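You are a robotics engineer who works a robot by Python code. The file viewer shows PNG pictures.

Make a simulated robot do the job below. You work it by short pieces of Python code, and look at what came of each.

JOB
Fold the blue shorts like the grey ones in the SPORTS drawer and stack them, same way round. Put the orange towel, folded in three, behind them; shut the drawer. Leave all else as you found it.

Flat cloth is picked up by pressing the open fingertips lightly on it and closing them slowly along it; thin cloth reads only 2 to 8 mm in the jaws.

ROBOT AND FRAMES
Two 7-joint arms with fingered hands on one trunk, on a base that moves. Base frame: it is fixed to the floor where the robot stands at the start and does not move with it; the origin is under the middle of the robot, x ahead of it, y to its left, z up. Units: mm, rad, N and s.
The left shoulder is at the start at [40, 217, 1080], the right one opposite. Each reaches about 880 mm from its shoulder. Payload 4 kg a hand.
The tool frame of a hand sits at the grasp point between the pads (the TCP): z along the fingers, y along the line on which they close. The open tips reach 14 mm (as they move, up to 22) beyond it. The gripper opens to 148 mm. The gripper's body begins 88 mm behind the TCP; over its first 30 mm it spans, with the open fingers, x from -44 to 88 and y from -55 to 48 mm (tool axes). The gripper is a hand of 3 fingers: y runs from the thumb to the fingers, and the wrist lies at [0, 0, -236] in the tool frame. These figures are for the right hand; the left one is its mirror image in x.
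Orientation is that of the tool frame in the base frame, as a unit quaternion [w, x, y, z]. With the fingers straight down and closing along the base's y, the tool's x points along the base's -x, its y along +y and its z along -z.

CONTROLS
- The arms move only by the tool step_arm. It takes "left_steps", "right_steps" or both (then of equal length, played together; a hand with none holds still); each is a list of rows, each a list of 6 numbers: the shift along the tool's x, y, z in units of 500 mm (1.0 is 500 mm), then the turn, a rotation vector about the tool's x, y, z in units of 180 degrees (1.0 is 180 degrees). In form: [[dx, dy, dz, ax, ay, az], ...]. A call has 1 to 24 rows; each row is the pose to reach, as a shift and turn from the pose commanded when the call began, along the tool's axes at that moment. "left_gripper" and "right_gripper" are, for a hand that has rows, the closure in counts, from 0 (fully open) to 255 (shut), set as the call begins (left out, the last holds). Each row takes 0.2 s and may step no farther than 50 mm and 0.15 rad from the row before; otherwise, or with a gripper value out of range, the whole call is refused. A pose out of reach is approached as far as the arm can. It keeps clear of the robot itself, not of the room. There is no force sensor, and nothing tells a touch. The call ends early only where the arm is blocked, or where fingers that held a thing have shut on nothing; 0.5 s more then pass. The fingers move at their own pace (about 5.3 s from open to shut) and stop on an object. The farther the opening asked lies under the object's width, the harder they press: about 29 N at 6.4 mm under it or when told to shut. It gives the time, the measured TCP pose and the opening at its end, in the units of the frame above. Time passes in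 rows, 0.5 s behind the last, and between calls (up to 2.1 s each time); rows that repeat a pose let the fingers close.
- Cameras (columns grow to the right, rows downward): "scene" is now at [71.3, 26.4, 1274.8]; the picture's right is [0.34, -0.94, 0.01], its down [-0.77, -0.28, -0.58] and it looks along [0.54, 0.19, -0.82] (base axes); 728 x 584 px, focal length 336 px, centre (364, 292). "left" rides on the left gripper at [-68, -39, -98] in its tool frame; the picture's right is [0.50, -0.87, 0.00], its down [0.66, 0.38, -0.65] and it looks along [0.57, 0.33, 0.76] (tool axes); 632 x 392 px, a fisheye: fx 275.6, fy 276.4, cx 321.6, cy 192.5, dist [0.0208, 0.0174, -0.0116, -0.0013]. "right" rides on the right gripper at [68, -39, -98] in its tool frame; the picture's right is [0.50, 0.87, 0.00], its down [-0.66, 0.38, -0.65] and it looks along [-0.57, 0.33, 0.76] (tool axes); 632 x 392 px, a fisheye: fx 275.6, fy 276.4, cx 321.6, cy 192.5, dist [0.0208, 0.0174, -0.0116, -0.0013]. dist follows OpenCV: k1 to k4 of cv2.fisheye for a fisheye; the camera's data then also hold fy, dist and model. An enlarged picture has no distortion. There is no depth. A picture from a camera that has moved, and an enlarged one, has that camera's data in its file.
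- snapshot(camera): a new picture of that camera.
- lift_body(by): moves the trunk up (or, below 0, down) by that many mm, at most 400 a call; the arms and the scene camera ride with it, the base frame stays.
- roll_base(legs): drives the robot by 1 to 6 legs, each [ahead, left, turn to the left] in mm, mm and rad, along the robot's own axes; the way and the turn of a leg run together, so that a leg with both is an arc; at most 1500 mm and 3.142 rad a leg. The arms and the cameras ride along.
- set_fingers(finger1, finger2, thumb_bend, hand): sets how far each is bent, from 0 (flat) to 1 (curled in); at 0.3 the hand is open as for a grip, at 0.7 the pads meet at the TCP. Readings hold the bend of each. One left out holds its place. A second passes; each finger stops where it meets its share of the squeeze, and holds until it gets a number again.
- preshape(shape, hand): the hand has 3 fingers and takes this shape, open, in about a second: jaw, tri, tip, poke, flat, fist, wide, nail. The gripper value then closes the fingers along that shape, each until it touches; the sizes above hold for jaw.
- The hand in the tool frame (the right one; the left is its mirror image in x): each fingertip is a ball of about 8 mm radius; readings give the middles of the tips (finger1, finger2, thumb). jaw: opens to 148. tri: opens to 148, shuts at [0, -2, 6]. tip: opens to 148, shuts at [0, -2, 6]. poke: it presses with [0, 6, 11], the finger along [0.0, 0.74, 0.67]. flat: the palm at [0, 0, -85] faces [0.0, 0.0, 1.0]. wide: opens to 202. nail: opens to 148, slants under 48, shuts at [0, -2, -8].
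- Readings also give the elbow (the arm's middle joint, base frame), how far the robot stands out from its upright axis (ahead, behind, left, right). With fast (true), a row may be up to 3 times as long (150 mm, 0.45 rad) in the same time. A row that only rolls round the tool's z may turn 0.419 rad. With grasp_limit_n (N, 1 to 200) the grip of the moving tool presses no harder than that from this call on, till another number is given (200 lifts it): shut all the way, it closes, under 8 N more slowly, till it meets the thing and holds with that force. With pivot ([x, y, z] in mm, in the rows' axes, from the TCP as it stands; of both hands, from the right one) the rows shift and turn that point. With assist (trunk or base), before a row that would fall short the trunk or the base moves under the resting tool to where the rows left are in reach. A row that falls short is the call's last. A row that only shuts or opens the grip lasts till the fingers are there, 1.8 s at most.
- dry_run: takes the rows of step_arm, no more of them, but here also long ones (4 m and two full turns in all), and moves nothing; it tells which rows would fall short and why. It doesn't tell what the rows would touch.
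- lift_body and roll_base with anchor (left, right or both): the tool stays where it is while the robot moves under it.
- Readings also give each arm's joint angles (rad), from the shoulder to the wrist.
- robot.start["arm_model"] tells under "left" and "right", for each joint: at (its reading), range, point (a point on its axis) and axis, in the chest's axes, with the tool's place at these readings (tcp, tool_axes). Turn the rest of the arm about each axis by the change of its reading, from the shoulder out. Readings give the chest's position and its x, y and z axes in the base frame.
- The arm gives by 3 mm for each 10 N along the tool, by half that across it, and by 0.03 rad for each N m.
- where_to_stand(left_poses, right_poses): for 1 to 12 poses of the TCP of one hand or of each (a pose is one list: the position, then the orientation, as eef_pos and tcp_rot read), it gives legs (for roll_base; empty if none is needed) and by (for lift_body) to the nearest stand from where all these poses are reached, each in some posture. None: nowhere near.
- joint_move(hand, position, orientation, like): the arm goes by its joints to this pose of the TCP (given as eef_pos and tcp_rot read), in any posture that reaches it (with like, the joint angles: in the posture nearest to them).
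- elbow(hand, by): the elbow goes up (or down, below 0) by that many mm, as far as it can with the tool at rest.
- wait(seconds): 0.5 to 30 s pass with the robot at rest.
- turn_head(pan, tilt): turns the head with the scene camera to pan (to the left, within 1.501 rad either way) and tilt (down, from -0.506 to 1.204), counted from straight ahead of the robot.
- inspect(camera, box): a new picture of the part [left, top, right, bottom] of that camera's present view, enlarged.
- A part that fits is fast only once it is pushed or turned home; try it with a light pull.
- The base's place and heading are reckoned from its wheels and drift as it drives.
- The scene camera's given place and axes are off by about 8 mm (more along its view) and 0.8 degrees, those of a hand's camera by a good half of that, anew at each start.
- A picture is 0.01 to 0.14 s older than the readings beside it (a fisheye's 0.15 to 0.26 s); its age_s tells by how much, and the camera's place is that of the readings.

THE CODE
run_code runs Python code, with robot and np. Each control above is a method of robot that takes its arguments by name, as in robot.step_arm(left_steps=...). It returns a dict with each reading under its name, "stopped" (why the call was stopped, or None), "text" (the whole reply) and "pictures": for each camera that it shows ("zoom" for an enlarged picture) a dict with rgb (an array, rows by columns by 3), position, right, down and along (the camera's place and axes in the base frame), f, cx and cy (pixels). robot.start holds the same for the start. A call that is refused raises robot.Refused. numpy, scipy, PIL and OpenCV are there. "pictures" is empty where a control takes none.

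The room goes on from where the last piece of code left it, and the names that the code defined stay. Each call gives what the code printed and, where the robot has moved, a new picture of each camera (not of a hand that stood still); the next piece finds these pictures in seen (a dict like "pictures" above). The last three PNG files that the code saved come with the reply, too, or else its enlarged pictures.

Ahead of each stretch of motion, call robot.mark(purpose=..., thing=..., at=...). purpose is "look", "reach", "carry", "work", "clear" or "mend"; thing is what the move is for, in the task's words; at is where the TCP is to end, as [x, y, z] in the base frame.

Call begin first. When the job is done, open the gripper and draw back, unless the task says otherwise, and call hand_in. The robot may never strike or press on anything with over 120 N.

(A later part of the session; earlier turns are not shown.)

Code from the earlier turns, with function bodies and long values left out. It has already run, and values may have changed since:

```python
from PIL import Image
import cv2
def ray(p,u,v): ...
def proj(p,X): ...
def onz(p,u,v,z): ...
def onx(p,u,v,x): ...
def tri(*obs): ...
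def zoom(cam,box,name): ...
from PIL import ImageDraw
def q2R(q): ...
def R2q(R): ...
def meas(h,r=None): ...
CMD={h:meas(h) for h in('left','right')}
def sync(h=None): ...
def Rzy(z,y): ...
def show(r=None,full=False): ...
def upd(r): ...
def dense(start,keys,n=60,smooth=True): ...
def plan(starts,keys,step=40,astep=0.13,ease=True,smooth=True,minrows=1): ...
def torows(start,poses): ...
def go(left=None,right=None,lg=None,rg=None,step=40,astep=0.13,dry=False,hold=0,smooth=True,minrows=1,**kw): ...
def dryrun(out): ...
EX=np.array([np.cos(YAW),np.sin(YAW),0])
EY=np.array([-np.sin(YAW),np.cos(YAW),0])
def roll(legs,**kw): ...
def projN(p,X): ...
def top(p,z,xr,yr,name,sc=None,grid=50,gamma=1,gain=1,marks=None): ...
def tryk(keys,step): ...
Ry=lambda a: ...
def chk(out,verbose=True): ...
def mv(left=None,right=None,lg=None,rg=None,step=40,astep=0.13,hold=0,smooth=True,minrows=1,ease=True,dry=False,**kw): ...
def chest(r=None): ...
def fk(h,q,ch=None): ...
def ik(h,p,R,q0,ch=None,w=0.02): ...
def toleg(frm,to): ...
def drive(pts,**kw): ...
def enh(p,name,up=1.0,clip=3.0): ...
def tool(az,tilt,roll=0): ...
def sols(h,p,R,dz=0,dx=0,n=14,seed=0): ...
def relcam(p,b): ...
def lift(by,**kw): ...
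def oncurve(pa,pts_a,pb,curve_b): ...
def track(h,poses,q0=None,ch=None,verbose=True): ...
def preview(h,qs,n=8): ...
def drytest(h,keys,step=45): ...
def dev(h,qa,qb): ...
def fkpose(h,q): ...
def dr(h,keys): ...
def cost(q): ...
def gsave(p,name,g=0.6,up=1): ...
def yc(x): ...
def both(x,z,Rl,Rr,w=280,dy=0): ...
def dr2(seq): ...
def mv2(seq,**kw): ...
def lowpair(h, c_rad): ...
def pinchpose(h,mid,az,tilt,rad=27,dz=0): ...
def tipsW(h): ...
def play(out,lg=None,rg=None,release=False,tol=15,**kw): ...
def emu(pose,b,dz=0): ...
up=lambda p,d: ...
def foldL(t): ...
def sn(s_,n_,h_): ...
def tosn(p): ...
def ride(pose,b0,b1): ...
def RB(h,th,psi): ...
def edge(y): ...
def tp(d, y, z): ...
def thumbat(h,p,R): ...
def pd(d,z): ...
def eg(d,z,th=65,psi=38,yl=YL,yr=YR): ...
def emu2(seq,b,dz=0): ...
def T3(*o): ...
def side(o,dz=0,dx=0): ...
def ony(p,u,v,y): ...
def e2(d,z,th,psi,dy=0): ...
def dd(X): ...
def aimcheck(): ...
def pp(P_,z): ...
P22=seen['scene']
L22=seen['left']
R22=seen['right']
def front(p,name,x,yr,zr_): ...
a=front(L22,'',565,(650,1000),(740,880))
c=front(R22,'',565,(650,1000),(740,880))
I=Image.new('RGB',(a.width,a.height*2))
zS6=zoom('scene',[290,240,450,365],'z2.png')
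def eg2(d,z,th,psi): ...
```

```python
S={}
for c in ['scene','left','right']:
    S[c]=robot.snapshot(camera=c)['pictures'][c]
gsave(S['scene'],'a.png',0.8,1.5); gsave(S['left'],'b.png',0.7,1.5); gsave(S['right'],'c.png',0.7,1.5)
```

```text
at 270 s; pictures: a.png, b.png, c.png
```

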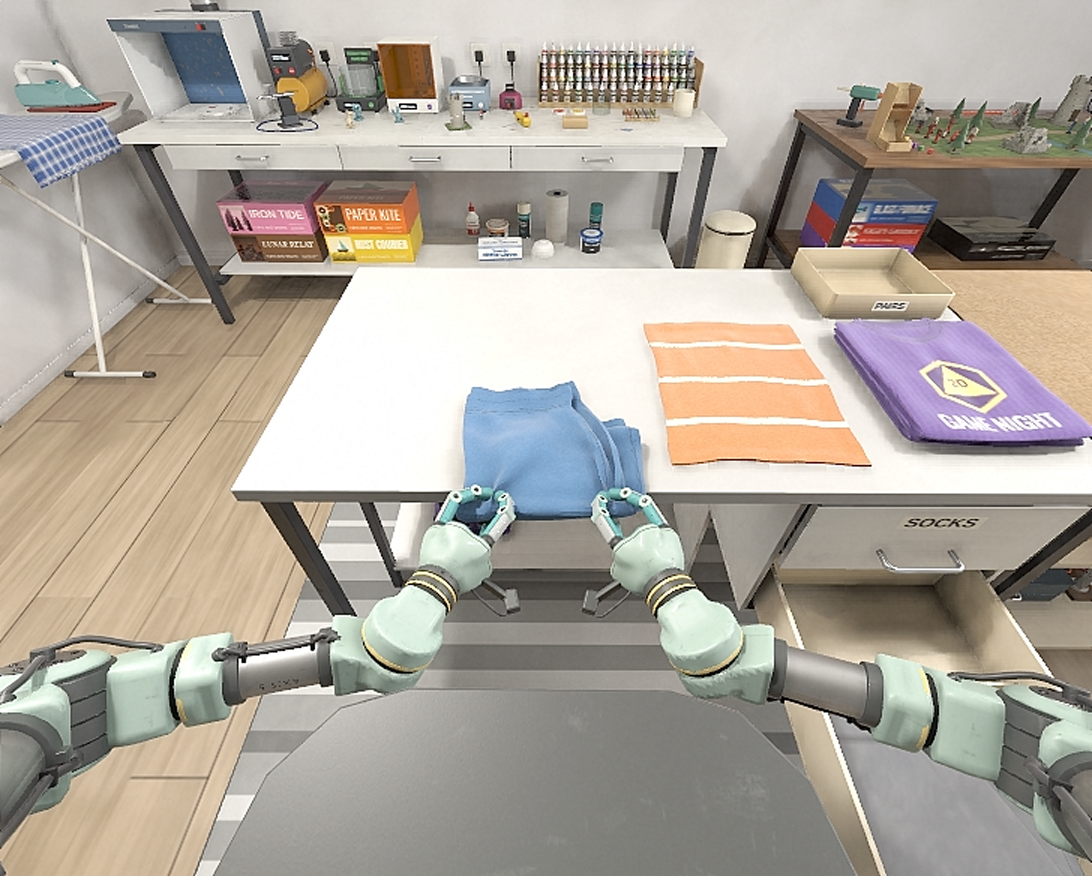

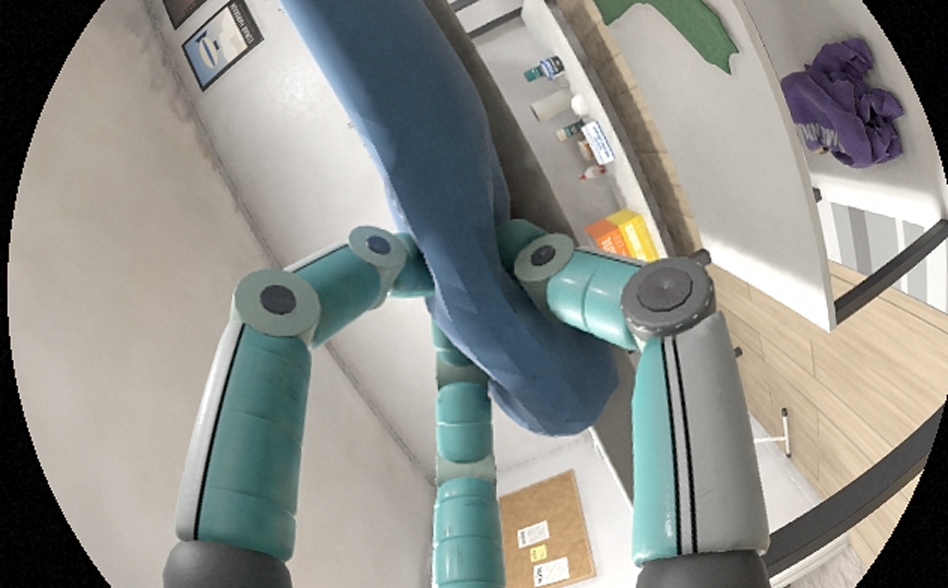

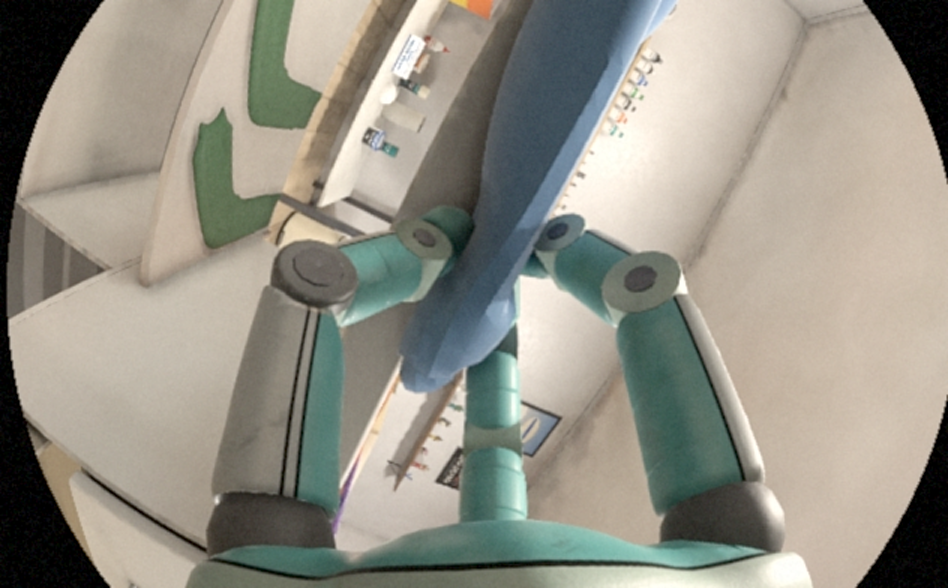

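```python
def pk(x,z,th,psi,yc=236,w=82):
    c=np.array([170,yc,0.])+EX*(x-170)+[0,0,z]
    return (c+w*EY,RB('left',th,psi)),(c-w*EY,RB('right',th,psi))
print(CMD['left'][0],CMD['right'][0],np.linalg.norm(CMD['left'][0]-CMD['right'][0]))
B=[-275,236,-0.048]
for dz in (-330,-280,-230):
    seq=[eg2(-10,950,50,18),eg2(50,1110,35,18)]+emu2([pk(445,760,35,18),pk(445,715,35,18),pk(300,590,25,18),pk(220,500,10,16),pk(172,468,3,15),pk(172,620,3,15)],B,dz)
    print(dz,dr2(seq))
print(mv2([eg2(-10,950,50,18),eg2(50,1110,35,18)],step=30,dry=True))
```

```text
[584.304 911.008 806.   ] [576.432 747.008 806.   ] 164.18881930265533
-330 ['every row is in reach']
-280 ['every row is in reach']
-230 ['every row is in reach']
12 rows: ['every row is in reach']
True
at 270 s; pictures: scene
```

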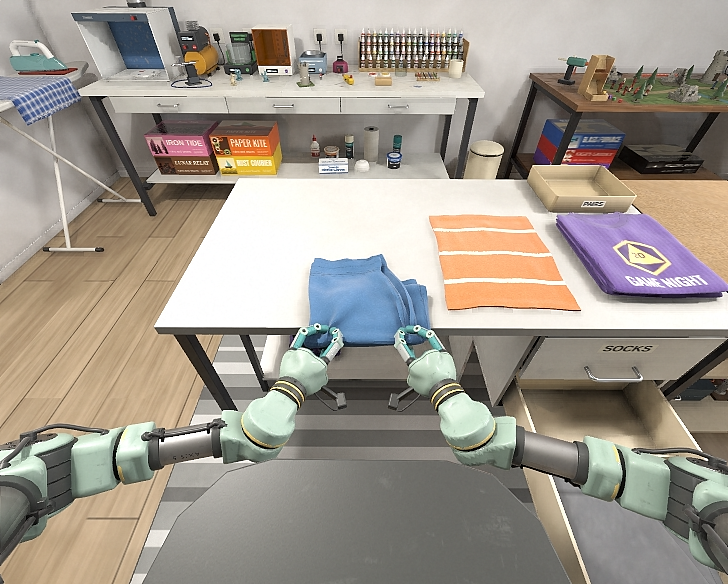

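```python
robot.mark(purpose='carry',thing='blue shorts',at=[170,236,468])
mv2([eg2(-15,900,60,18),eg2(50,1100,35,18)],step=26)
show(full=True)
```

```text
t 272.7 stopped None base [59.2, 863.5, -0.046] trunk [-332.0, 174.0]
  left [ 654.   906.5 1098.6] z [ 0.532 -0.334 -0.778] y [ 0.815 -0.046  0.577] gap 17.2 err [-1.2 -1.1 -1.4] elbow [447.0, 1220.0, 1162.0]
    tips [[-9.5, 6.6, 3.0], [6.4, 8.2, 0.7], [-0.4, -13.7, 5.7]] bend [0.7, 0.71, 0.66] q [1.536, 0.522, -1.15, 1.752, 1.731, -1.74, 1.604]
  right [ 645.5  744.  1098.1] z [ 0.56   0.285 -0.778] y [ 0.818 -0.042  0.573] gap 3.6 err [-1.9  0.4 -1.9] elbow [404.0, 458.0, 1156.0]
    tips [[5.7, 6.2, 5.8], [-7.0, 5.7, 5.6], [0.3, -12.5, 5.9]] bend [0.7, 0.69, 0.68] q [1.511, 0.564, -1.112, 1.766, 1.749, -1.756, 1.581]
at 273 s; pictures: scene, right, left
```

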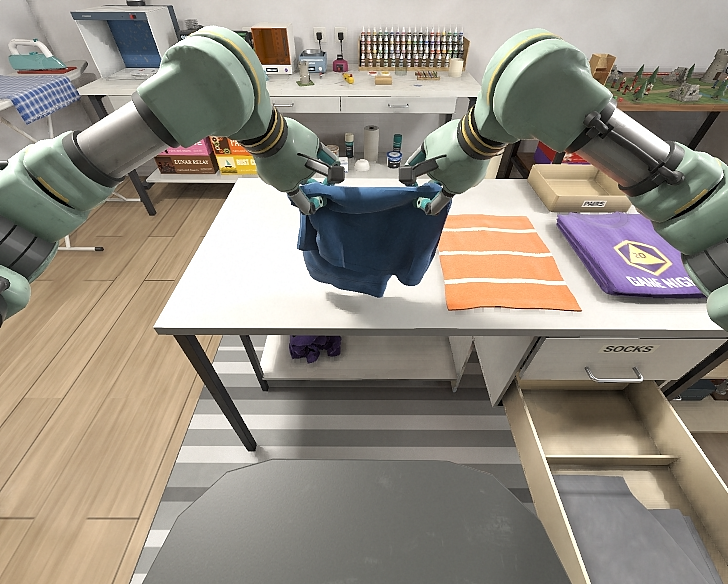

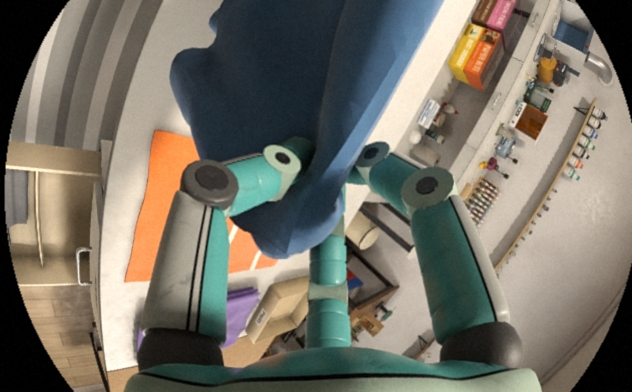

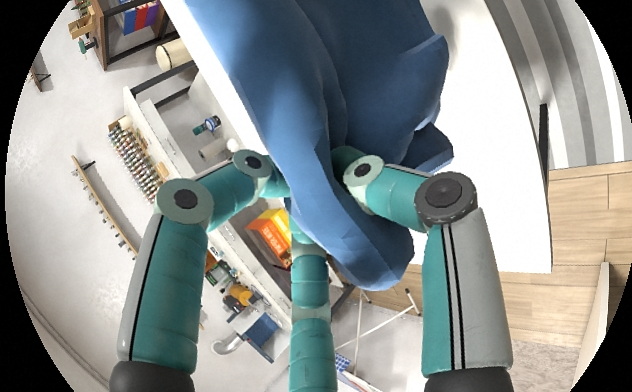

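```python
z=zoom('scene',[270,150,480,330],'a.png')
for c in ['scene','left','right']:
    S[c]=robot.snapshot(camera=c)['pictures'][c]
gsave(S['left'],'b.png',0.6,1.5); gsave(S['right'],'c.png',0.6,1.5)
for uv in [(381,296),(308,272),(410,285),(298,245)]:
    print(uv,[onx(S['scene'],*uv,x).round() for x in (650,680,710)])
```

```text
(381, 296) [array([650., 798., 851.]), array([680., 795., 820.]), array([710., 791., 789.])]
(308, 272) [array([650., 946., 927.]), array([680., 952., 900.]), array([710., 957., 874.])]
(410, 285) [array([650., 738., 881.]), array([680., 731., 852.]), array([710., 724., 823.])]
(298, 245) [array([650., 957., 994.]), array([680., 963., 971.]), array([710., 969., 949.])]
at 276 s; pictures: a.png, b.png, c.png
```

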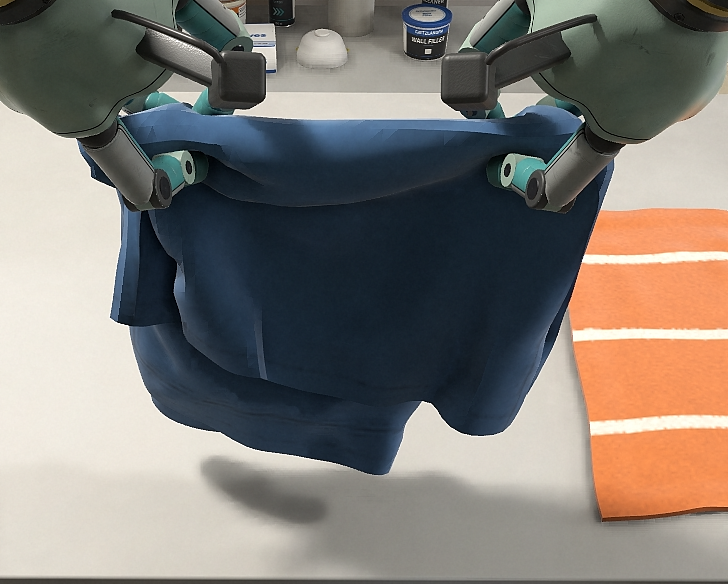

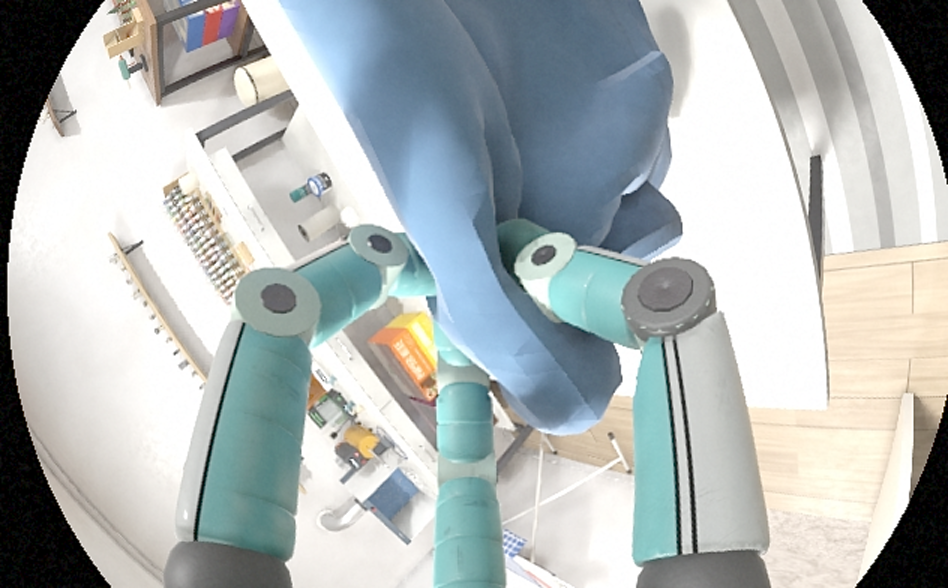

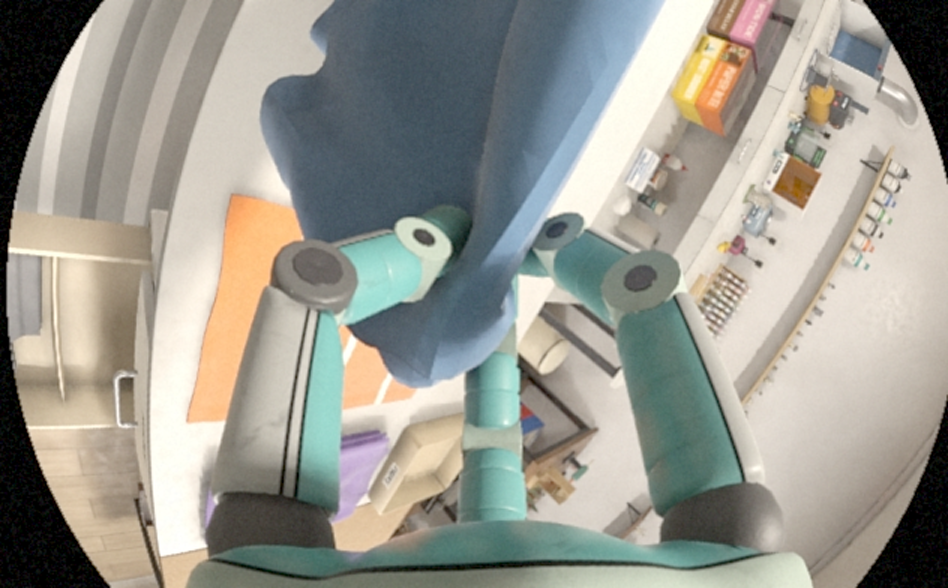

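```python
z=zoom('scene',[280,180,400,300],'a.png'); gsave(z,'a.png',0.5)
z2=zoom('left',[330,0,500,200],'b.png')
z3=zoom('right',[150,0,330,160],'c.png'); gsave(z3,'c.png',0.6)
```

```text
at 276 s; pictures: a.png, b.png, c.png
```

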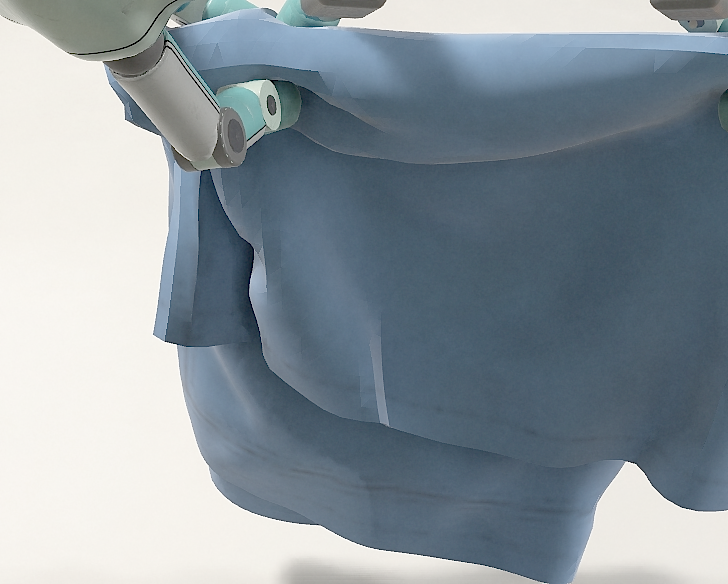

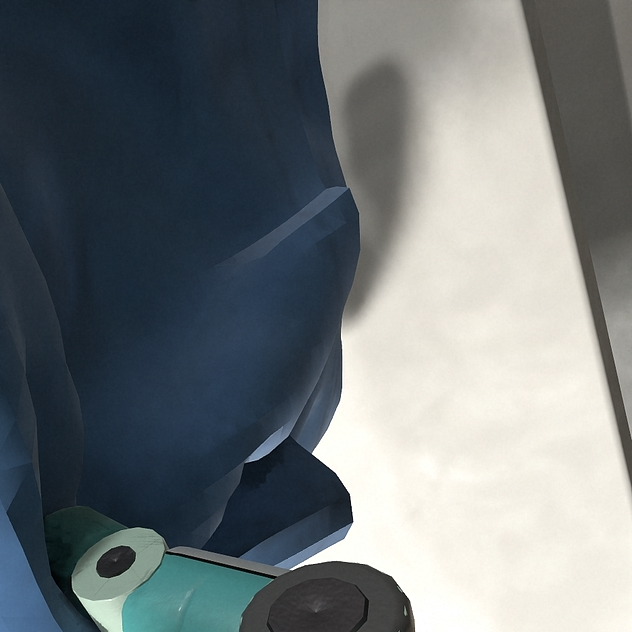

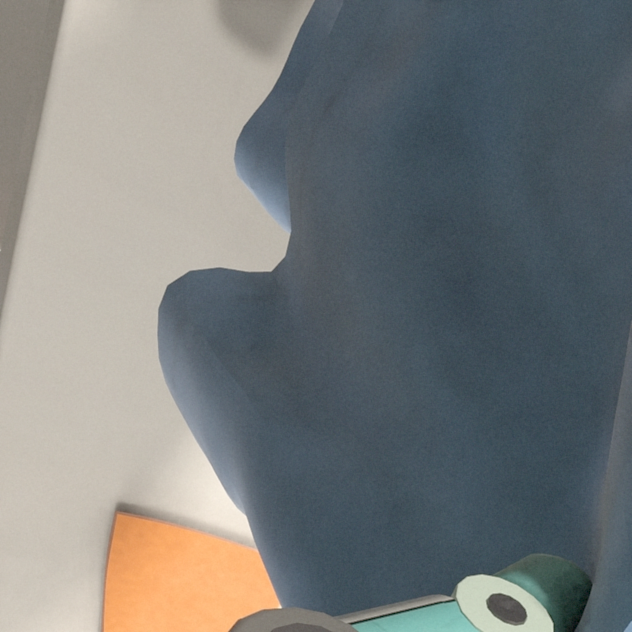

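```python
drive([[-265,690,-0.048],[-272,250,-0.048]])
show(full=True)
```

```text
[[-315.691 -188.54    -0.002]
 [  14.12  -439.829    0.   ]]
t 280.9 stopped None base [-272.5, 246.6, -0.051] trunk [-332.0, 173.0]
  left [ 328.1  294.3 1096.4] z [ 0.53  -0.34  -0.777] y [ 0.817 -0.041  0.576] gap 17.2 err [ 4.4  6.6 -3.6] elbow [114.0, 616.0, 1173.0]
    tips [[-9.5, 6.6, 3.0], [6.4, 8.2, 0.7], [-0.4, -13.7, 5.7]] bend [0.7, 0.71, 0.66] q [1.567, 0.548, -1.157, 1.838, 1.756, -1.761, 1.679]
  right [ 319.5  131.8 1095.9] z [ 0.56   0.282 -0.779] y [ 0.818 -0.041  0.573] gap 3.6 err [ 4.5  8.  -4.1] elbow [69.0, -164.0, 1166.0]
    tips [[5.7, 6.2, 5.8], [-7.0, 5.7, 5.6], [0.3, -12.5, 5.9]] bend [0.7, 0.69, 0.68] q [1.543, 0.59, -1.122, 1.854, 1.77, -1.777, 1.656]
at 281 s; pictures: scene, right, left
```

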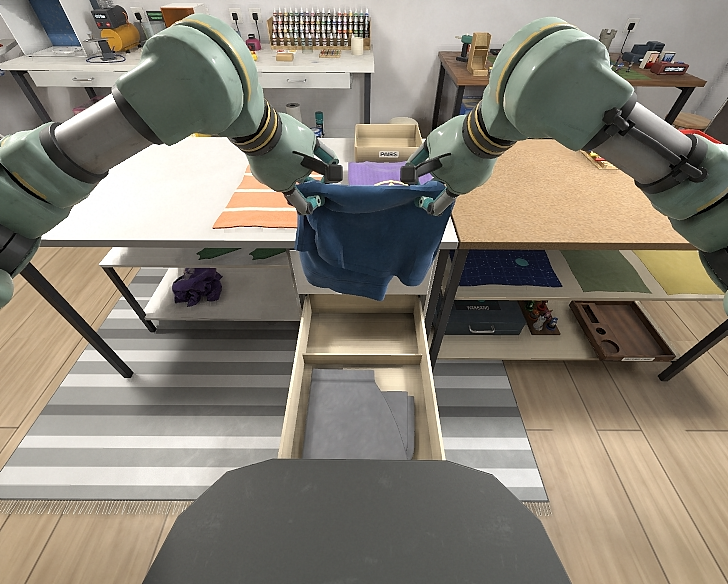

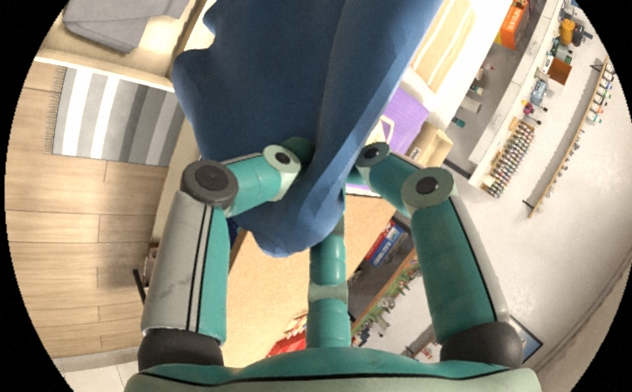

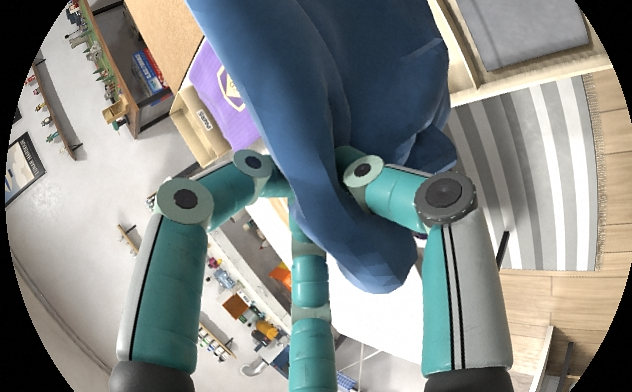

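```python
sync()
z=zoom('scene',[260,280,470,470],'a.png')
P0=z
top(z,447,(100,650),(-20,480),'b.png')
print(z['position'])
```

```text
[-155.5  244.2 1365.3]
at 282 s; pictures: a.png, b.png
```

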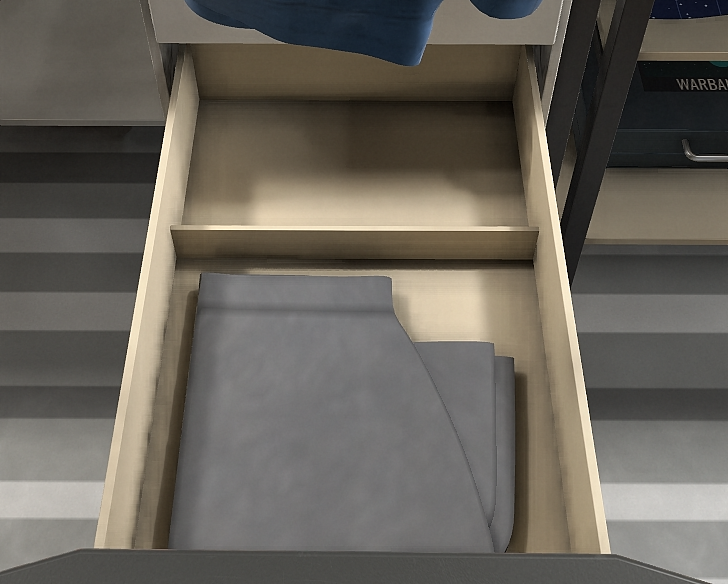

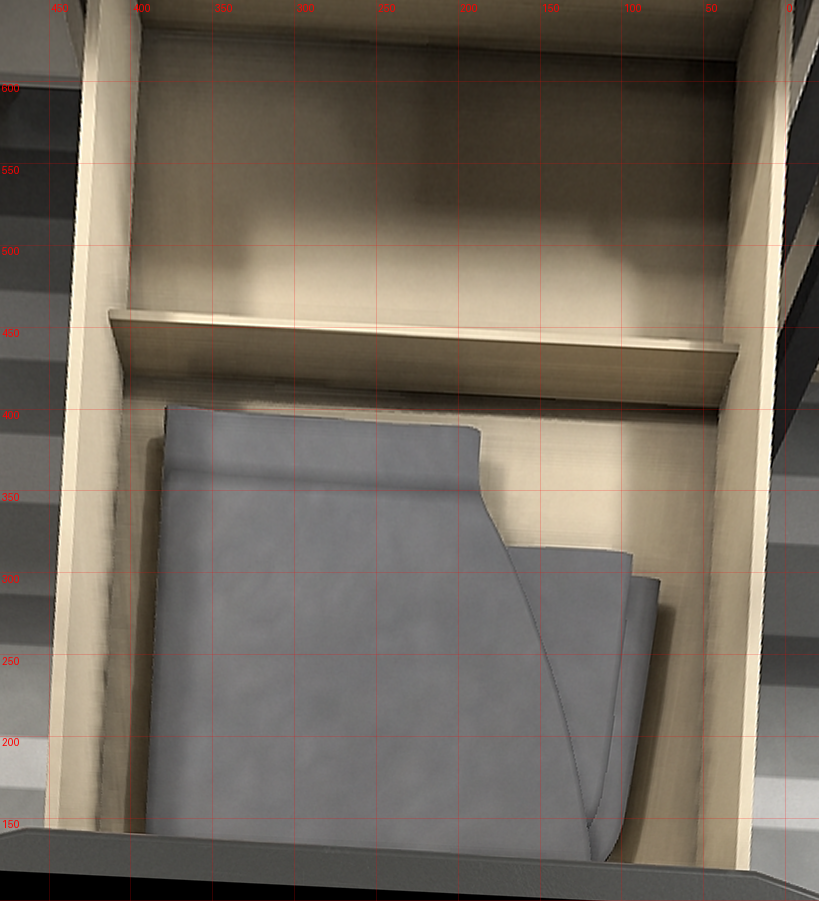

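```python
lift(-290)
show(full=True)
```

```text
t 286.8 stopped None base [-272.5, 246.4, -0.051] trunk [-42.0, 463.0]
  left [327.6 292.  806.5] z [ 0.529 -0.339 -0.778] y [ 0.817 -0.043  0.574] gap 17.2 err [0. 0. 0.] elbow [115.0, 614.0, 882.0]
    tips [[-9.5, 6.6, 3.0], [6.4, 8.2, 0.7], [-0.4, -13.7, 5.7]] bend [0.7, 0.71, 0.66] q [1.56, 0.546, -1.152, 1.834, 1.752, -1.765, 1.677]
  right [319.4 130.2 805.6] z [ 0.562  0.282 -0.778] y [ 0.818 -0.045  0.574] gap 3.6 err [0. 0. 0.] elbow [69.0, -164.0, 876.0]
    tips [[5.7, 6.2, 5.8], [-7.0, 5.7, 5.6], [0.3, -12.5, 5.9]] bend [0.7, 0.69, 0.68] q [1.541, 0.588, -1.124, 1.85, 1.765, -1.772, 1.653]
at 287 s; pictures: scene, right, left
```

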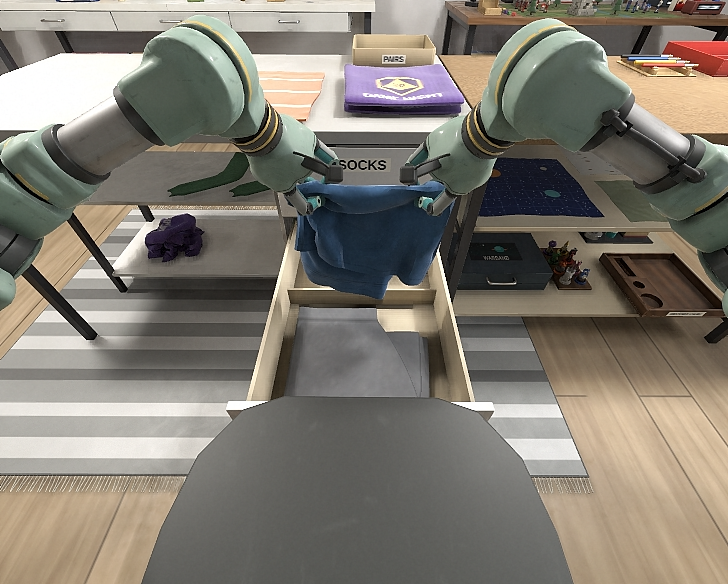

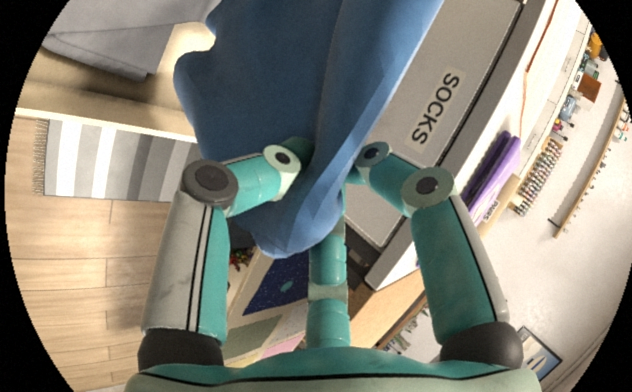

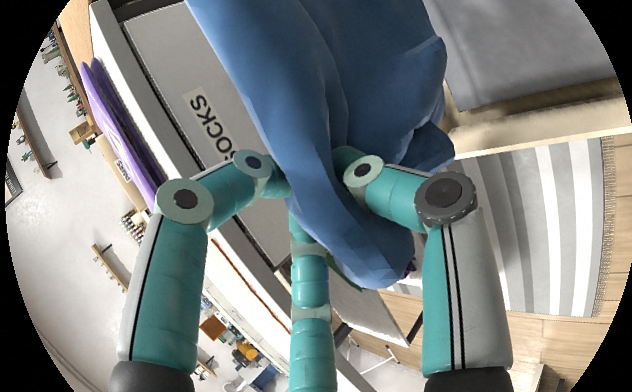

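```python
for c in ['scene','left','right']:
    S[c]=robot.snapshot(camera=c)['pictures'][c]
P1=zoom('scene',[210,230,510,470],'a.png')
top(P1,447,(50,650),(-20,480),'b.png')
gsave(S['right'],'c.png',0.7,1.5)
```

```text
at 287 s; pictures: a.png, b.png, c.png
```

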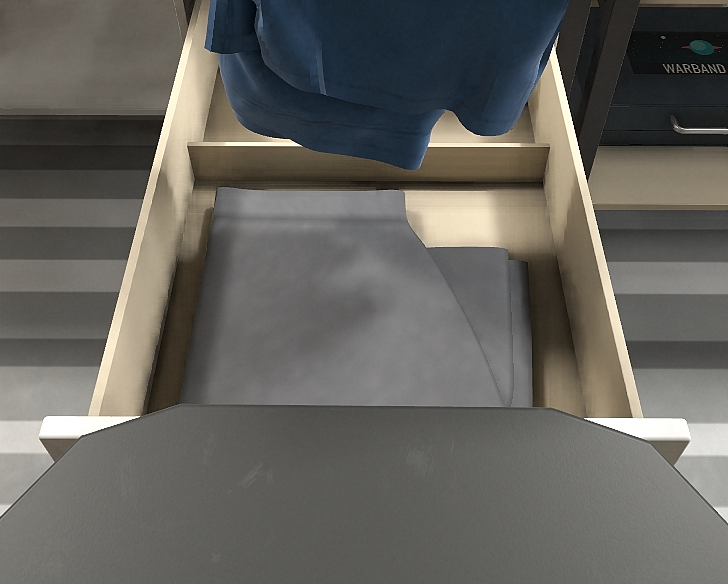

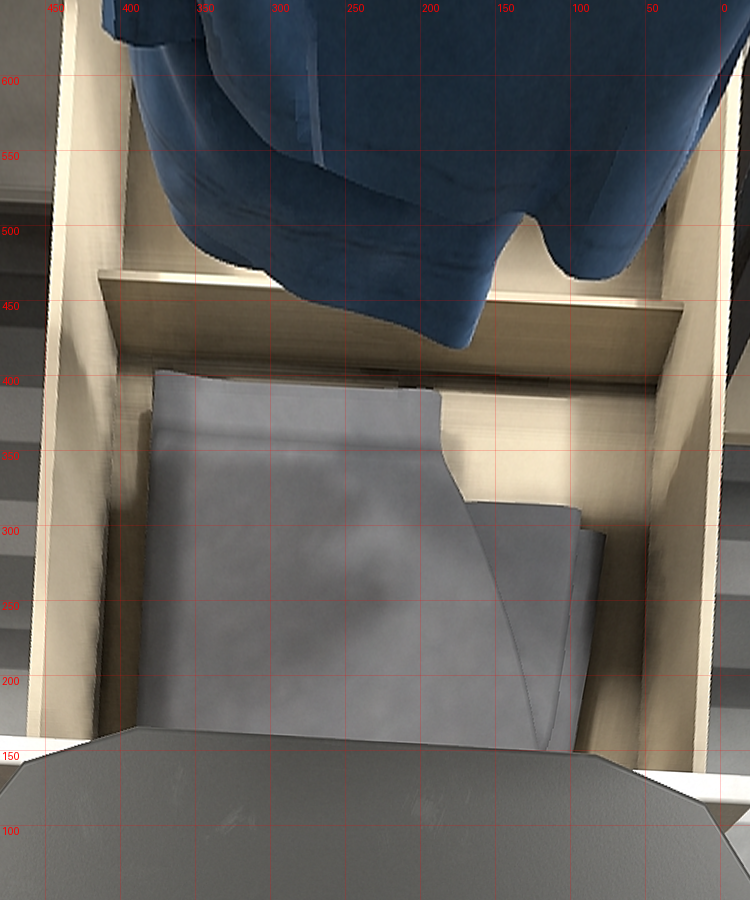

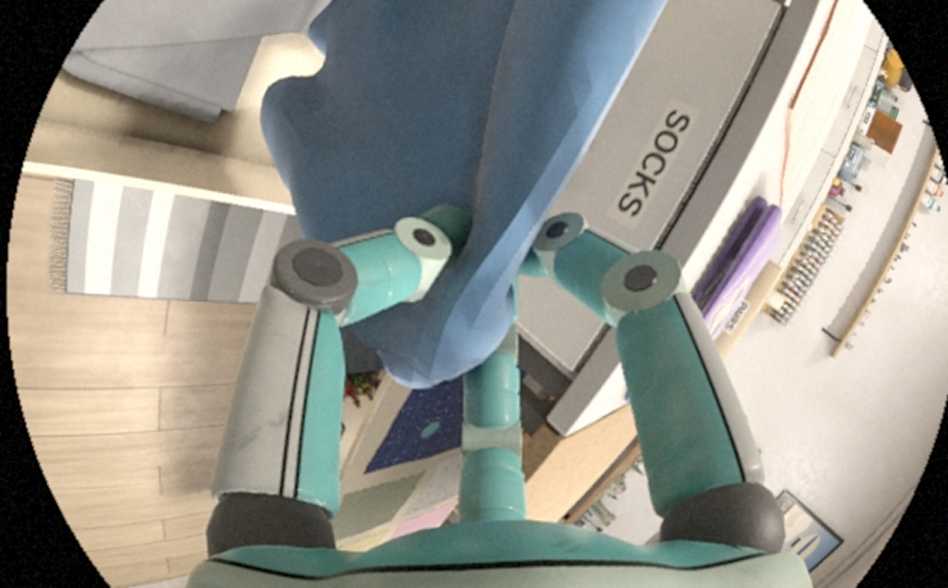

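```python
print('div L top',tri((P0,171,227),(P1,188,144)))
print('div R top',tri((P0,538,228),(P1,549,145)))
print('div L bot',tri((P0,176,260),(P1,194,181)))
print('div R bot',tri((P0,533,261),(P1,544,183)))
print('grey FL',tri((P0,201,273),(P1,218,187)))
print('grey FR',tri((P0,391,278),(P1,404,191)))
print('grey hem',tri((P0,494,343),(P1,507,249)),tri((P0,514,358),(P1,528,262)))
for uv in [(46,417),(686,419),(40,436),(690,440),(89,416),(100,416),(631,418),(642,418)]: print(uv,onz(P1,*uv,575).round(),onz(P1,*uv,555).round())
print('blue corner',tri((P1,417,169),(S['right'],308/1.5,35/1.5)))
print('blue hem corner',tri((P1,495,135),(S['right'],265/1.5,100/1.5)))
print('flap',tri((P1,206,48),(S['left'],454,148)))
print('leg seam',tri((P1,326,95),(S['left'],424,50)))
```

```text
div L top (array([441.433, 407.453, 472.695]), [0.6, 0.6])
div R top (array([420.383,  34.713, 473.915]), [0.5, 0.5])
div L bot (array([431.268, 407.565, 426.532]), [0.6, 0.6])
div R bot (array([412.197,  34.583, 424.277]), [1.1, 1.1])
grey FL (array([399.979, 376.675, 450.533]), [1.0, 1.0])
grey FR (array([382.618, 186.882, 453.624]), [0.3, 0.3])
grey hem (array([313.522,  91.914, 442.145]), [0.3, 0.3]) (array([296.628,  74.923, 443.103]), [0.6, 0.6])
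(46, 417) [ 95. 445. 575.] [105. 453. 555.]
(686, 419) [ 73.  30. 575.] [ 82.  22. 555.]
(40, 436) [ 82. 446. 575.] [ 92. 454. 555.]
(690, 440) [ 59.  32. 575.] [ 68.  23. 555.]
(89, 416) [ 95. 417. 575.] [105. 424. 555.]
(100, 416) [ 94. 410. 575.] [104. 417. 555.]
(631, 418) [ 76.  65. 575.] [ 85.  58. 555.]
(642, 418) [ 75.  58. 575.] [ 84.  51. 555.]
blue corner (array([331.617, 181.245, 541.676]), [0.0, 0.0])
blue hem corner (array([295.82 , 129.178, 617.866]), [4.1, 4.1])
flap (array([317.331, 339.856, 694.816]), [4.6, 4.6])
leg seam (array([328.615, 259.987, 636.617]), [1.7, 1.7])
at 287 s; pictures: none, as the robot has not moved
```

```python
z=zoom('scene',[250,130,370,226],'a.png'); gsave(z,'a.png',0.7); PZ=z
gsave(S['left'],'b.png',0.7,1.5)
```

```text
at 287 s; pictures: a.png, b.png
```

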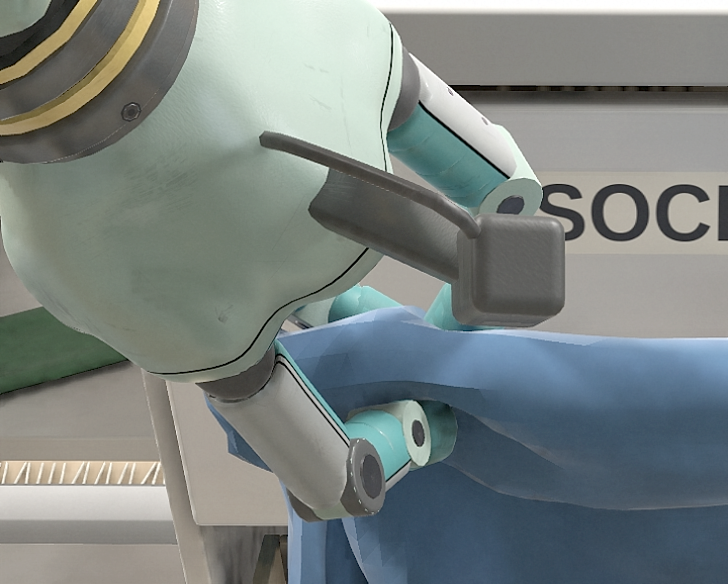

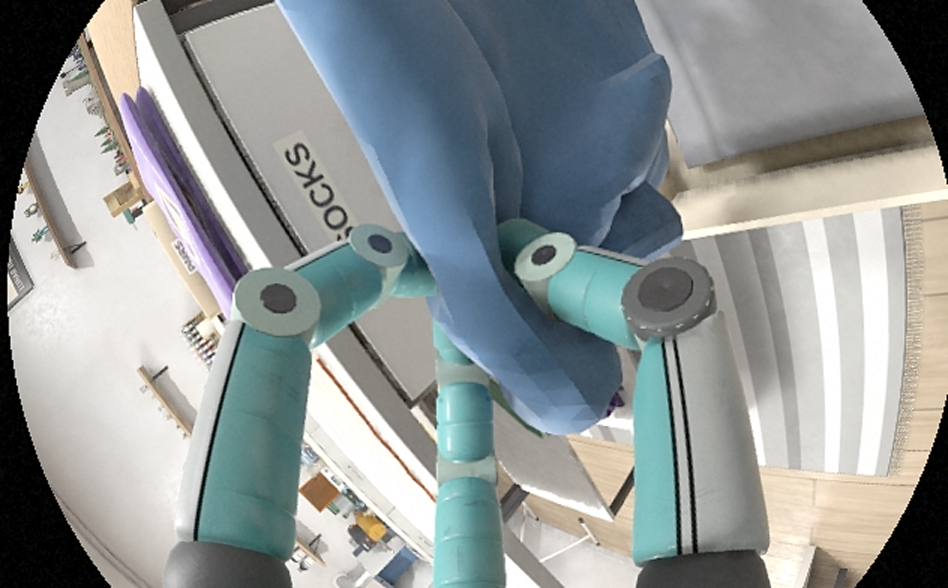

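```python
p,R=meas('left')
for nm,a,b in [('knuckle',(370,476),(665,291)),('distal',(418,433),(542,255)),('f knuckle',(511,204),(275,298))]:
    X,e=tri((PZ,*a),(S['left'],b[0]/1.5,b[1]/1.5)); print(nm,R.inv().apply(X-p).round(1),e)
# camera housing extents
cam=np.array(S['left']['position']); 
for uv in [(455,215),(565,220),(562,315),(455,320),(510,330)]:
    o,d=ray(PZ,*uv); t=(cam-o)@d; print(uv,R.inv().apply(o+d*t-p).round())
print(proj(PZ,cam))
```

```text
knuckle [ -7.7 -46.5 -39.6] [1.2, 1.2]
distal [ -4.  -21.7  -7.2] [1.2, 1.2]
f knuckle [-50.6   5.7 -55.4] [0.1, 0.1]
(455, 215) [ -62.  -27. -108.]
(565, 220) [-82. -27. -99.]
(562, 315) [-78. -43. -91.]
(455, 320) [-58. -45. -99.]
(510, 330) [-68. -46. -94.]
[504.519 295.522]
at 287 s; pictures: none, as the robot has not moved
```

```python
YC=242
seqA=[pk(425,765,35,18,YC),pk(440,706,35,18,YC),pk(385,672,32,18,YC),pk(305,603,24,17,YC)]
seqB=[pk(230,530,13,16,YC),pk(188,492,7,15,YC),pk(172,483,5,15,YC)]
print(mv2(seqA+seqB,dry=True,step=22))
robot.mark(purpose='carry',thing='blue shorts',at=[172,242,483])
mv2(seqA,step=[28,20,20,22])
show()
```

```text
25 rows: ['every row is in reach']
True
t 291.2 stopped None base [-272.5, 246.4, -0.051] trunk [-42.0, 463.0]
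  left [310.1 317.6 602.3] z [ 0.382 -0.315 -0.869] y [ 0.909 -0.043  0.415] gap 17.2 err [ 1.3  0.2 -0.7] elbow [86.0, 634.0, 761.0]
  right [300.6 154.4 602.5] z [ 0.406  0.272 -0.873] y [ 0.911 -0.042  0.41 ] gap 3.6 err [-0.3  0.8 -0.5] elbow [59.0, -144.0, 756.0]
at 291 s; pictures: scene, right, left
```

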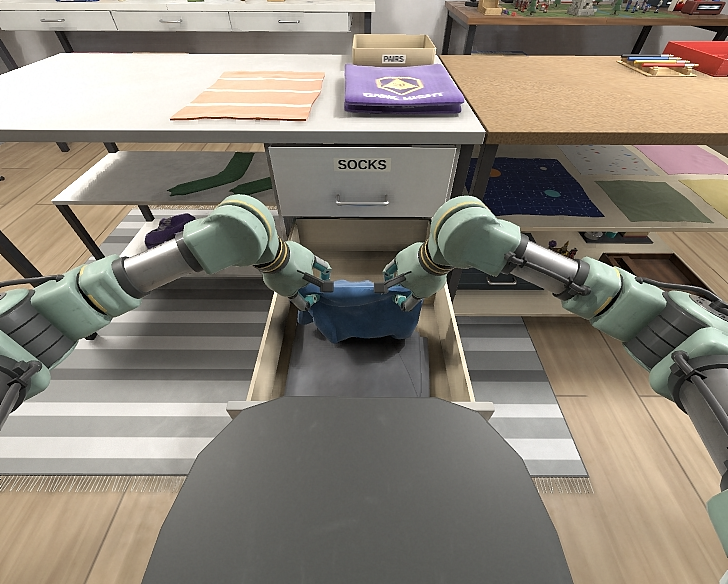

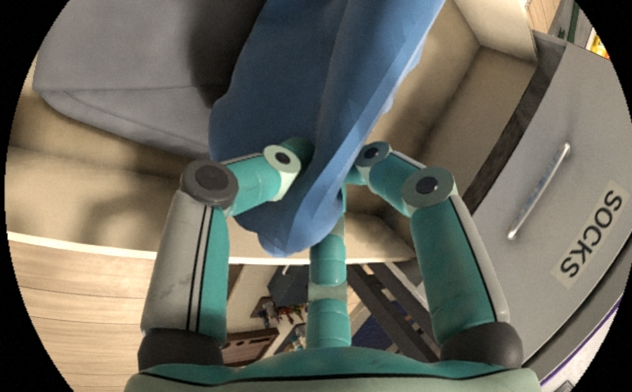

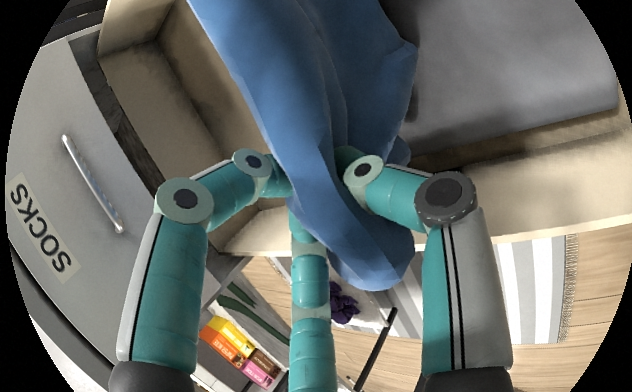

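```python
z=zoom('scene',[270,250,450,394],'a.png'); gsave(z,'a.png',0.55); PZ=z
for c in ['left','right']:
    S[c]=robot.snapshot(camera=c)['pictures'][c]
gsave(S['left'],'b.png',0.6,1.5); gsave(S['right'],'c.png',0.6,1.5)
```

```text
at 291 s; pictures: a.png, b.png, c.png
```

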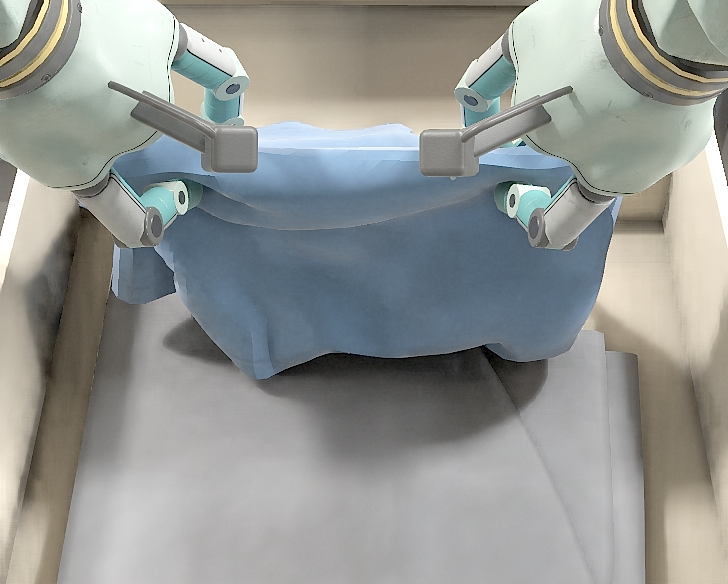

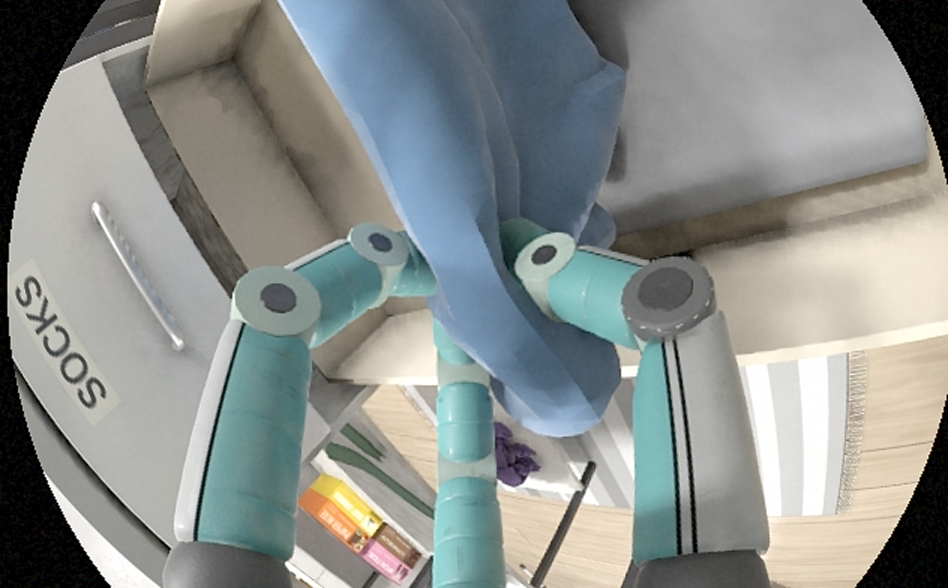

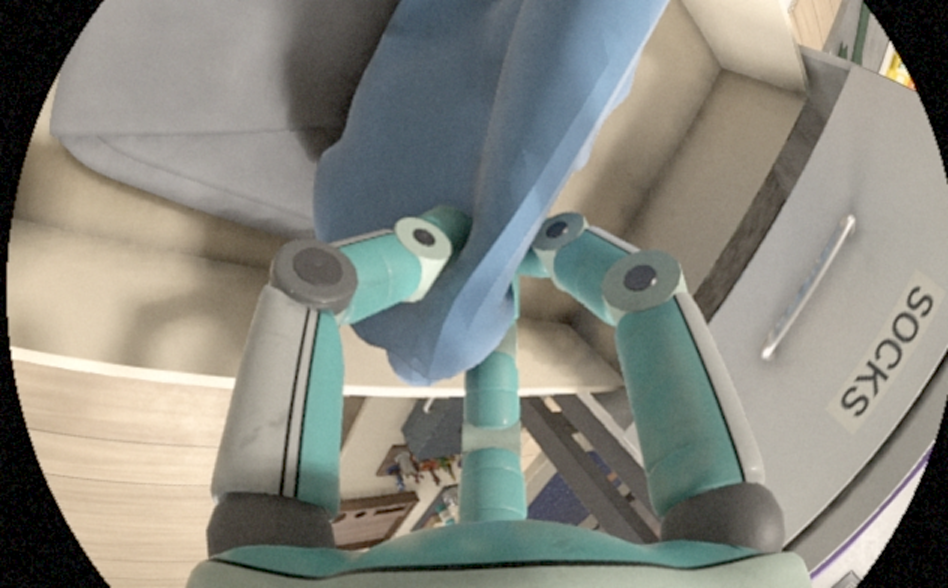

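```python
seqB=[pk(230,552,13,16,YC),pk(186,504,7,15,YC),pk(172,485,5,15,YC)]
mv2(seqB,step=[20,18,12])
show(full=True)
for c in ['scene','left','right']:
    S[c]=robot.snapshot(camera=c)['pictures'][c]
z=zoom('scene',[250,250,470,426],'a.png'); gsave(z,'a.png',0.6); PZ=z
gsave(S['left'],'b.png',0.6,1.5); gsave(S['right'],'c.png',0.6,1.5)
```

```text
t 294.3 stopped None base [-272.5, 246.4, -0.051] trunk [-42.0, 463.0]
  left [178.  323.7 485.3] z [ 0.08  -0.262 -0.962] y [ 0.994 -0.05   0.096] gap 17.2 err [ 2.1 -0.1  0.3] elbow [56.0, 646.0, 712.0]
    tips [[-9.5, 6.6, 3.0], [6.4, 8.2, 0.7], [-0.4, -13.7, 5.7]] bend [0.7, 0.71, 0.66] q [1.007, 0.641, -1.335, 1.958, 1.585, -1.611, 1.717]
  right [168.8 160.8 485.9] z [ 0.102  0.259 -0.961] y [ 0.995 -0.044  0.094] gap 3.6 err [0.7 0.8 0.9] elbow [28.0, -155.0, 707.0]
    tips [[7.4, 3.9, 5.9], [-7.0, 5.7, 5.6], [0.3, -12.5, 5.9]] bend [0.7, 0.7, 0.68] q [1.014, 0.574, -1.346, 1.943, 1.574, -1.63, 1.768]
at 295 s; pictures: scene, right, left, a.png, b.png, c.png
```

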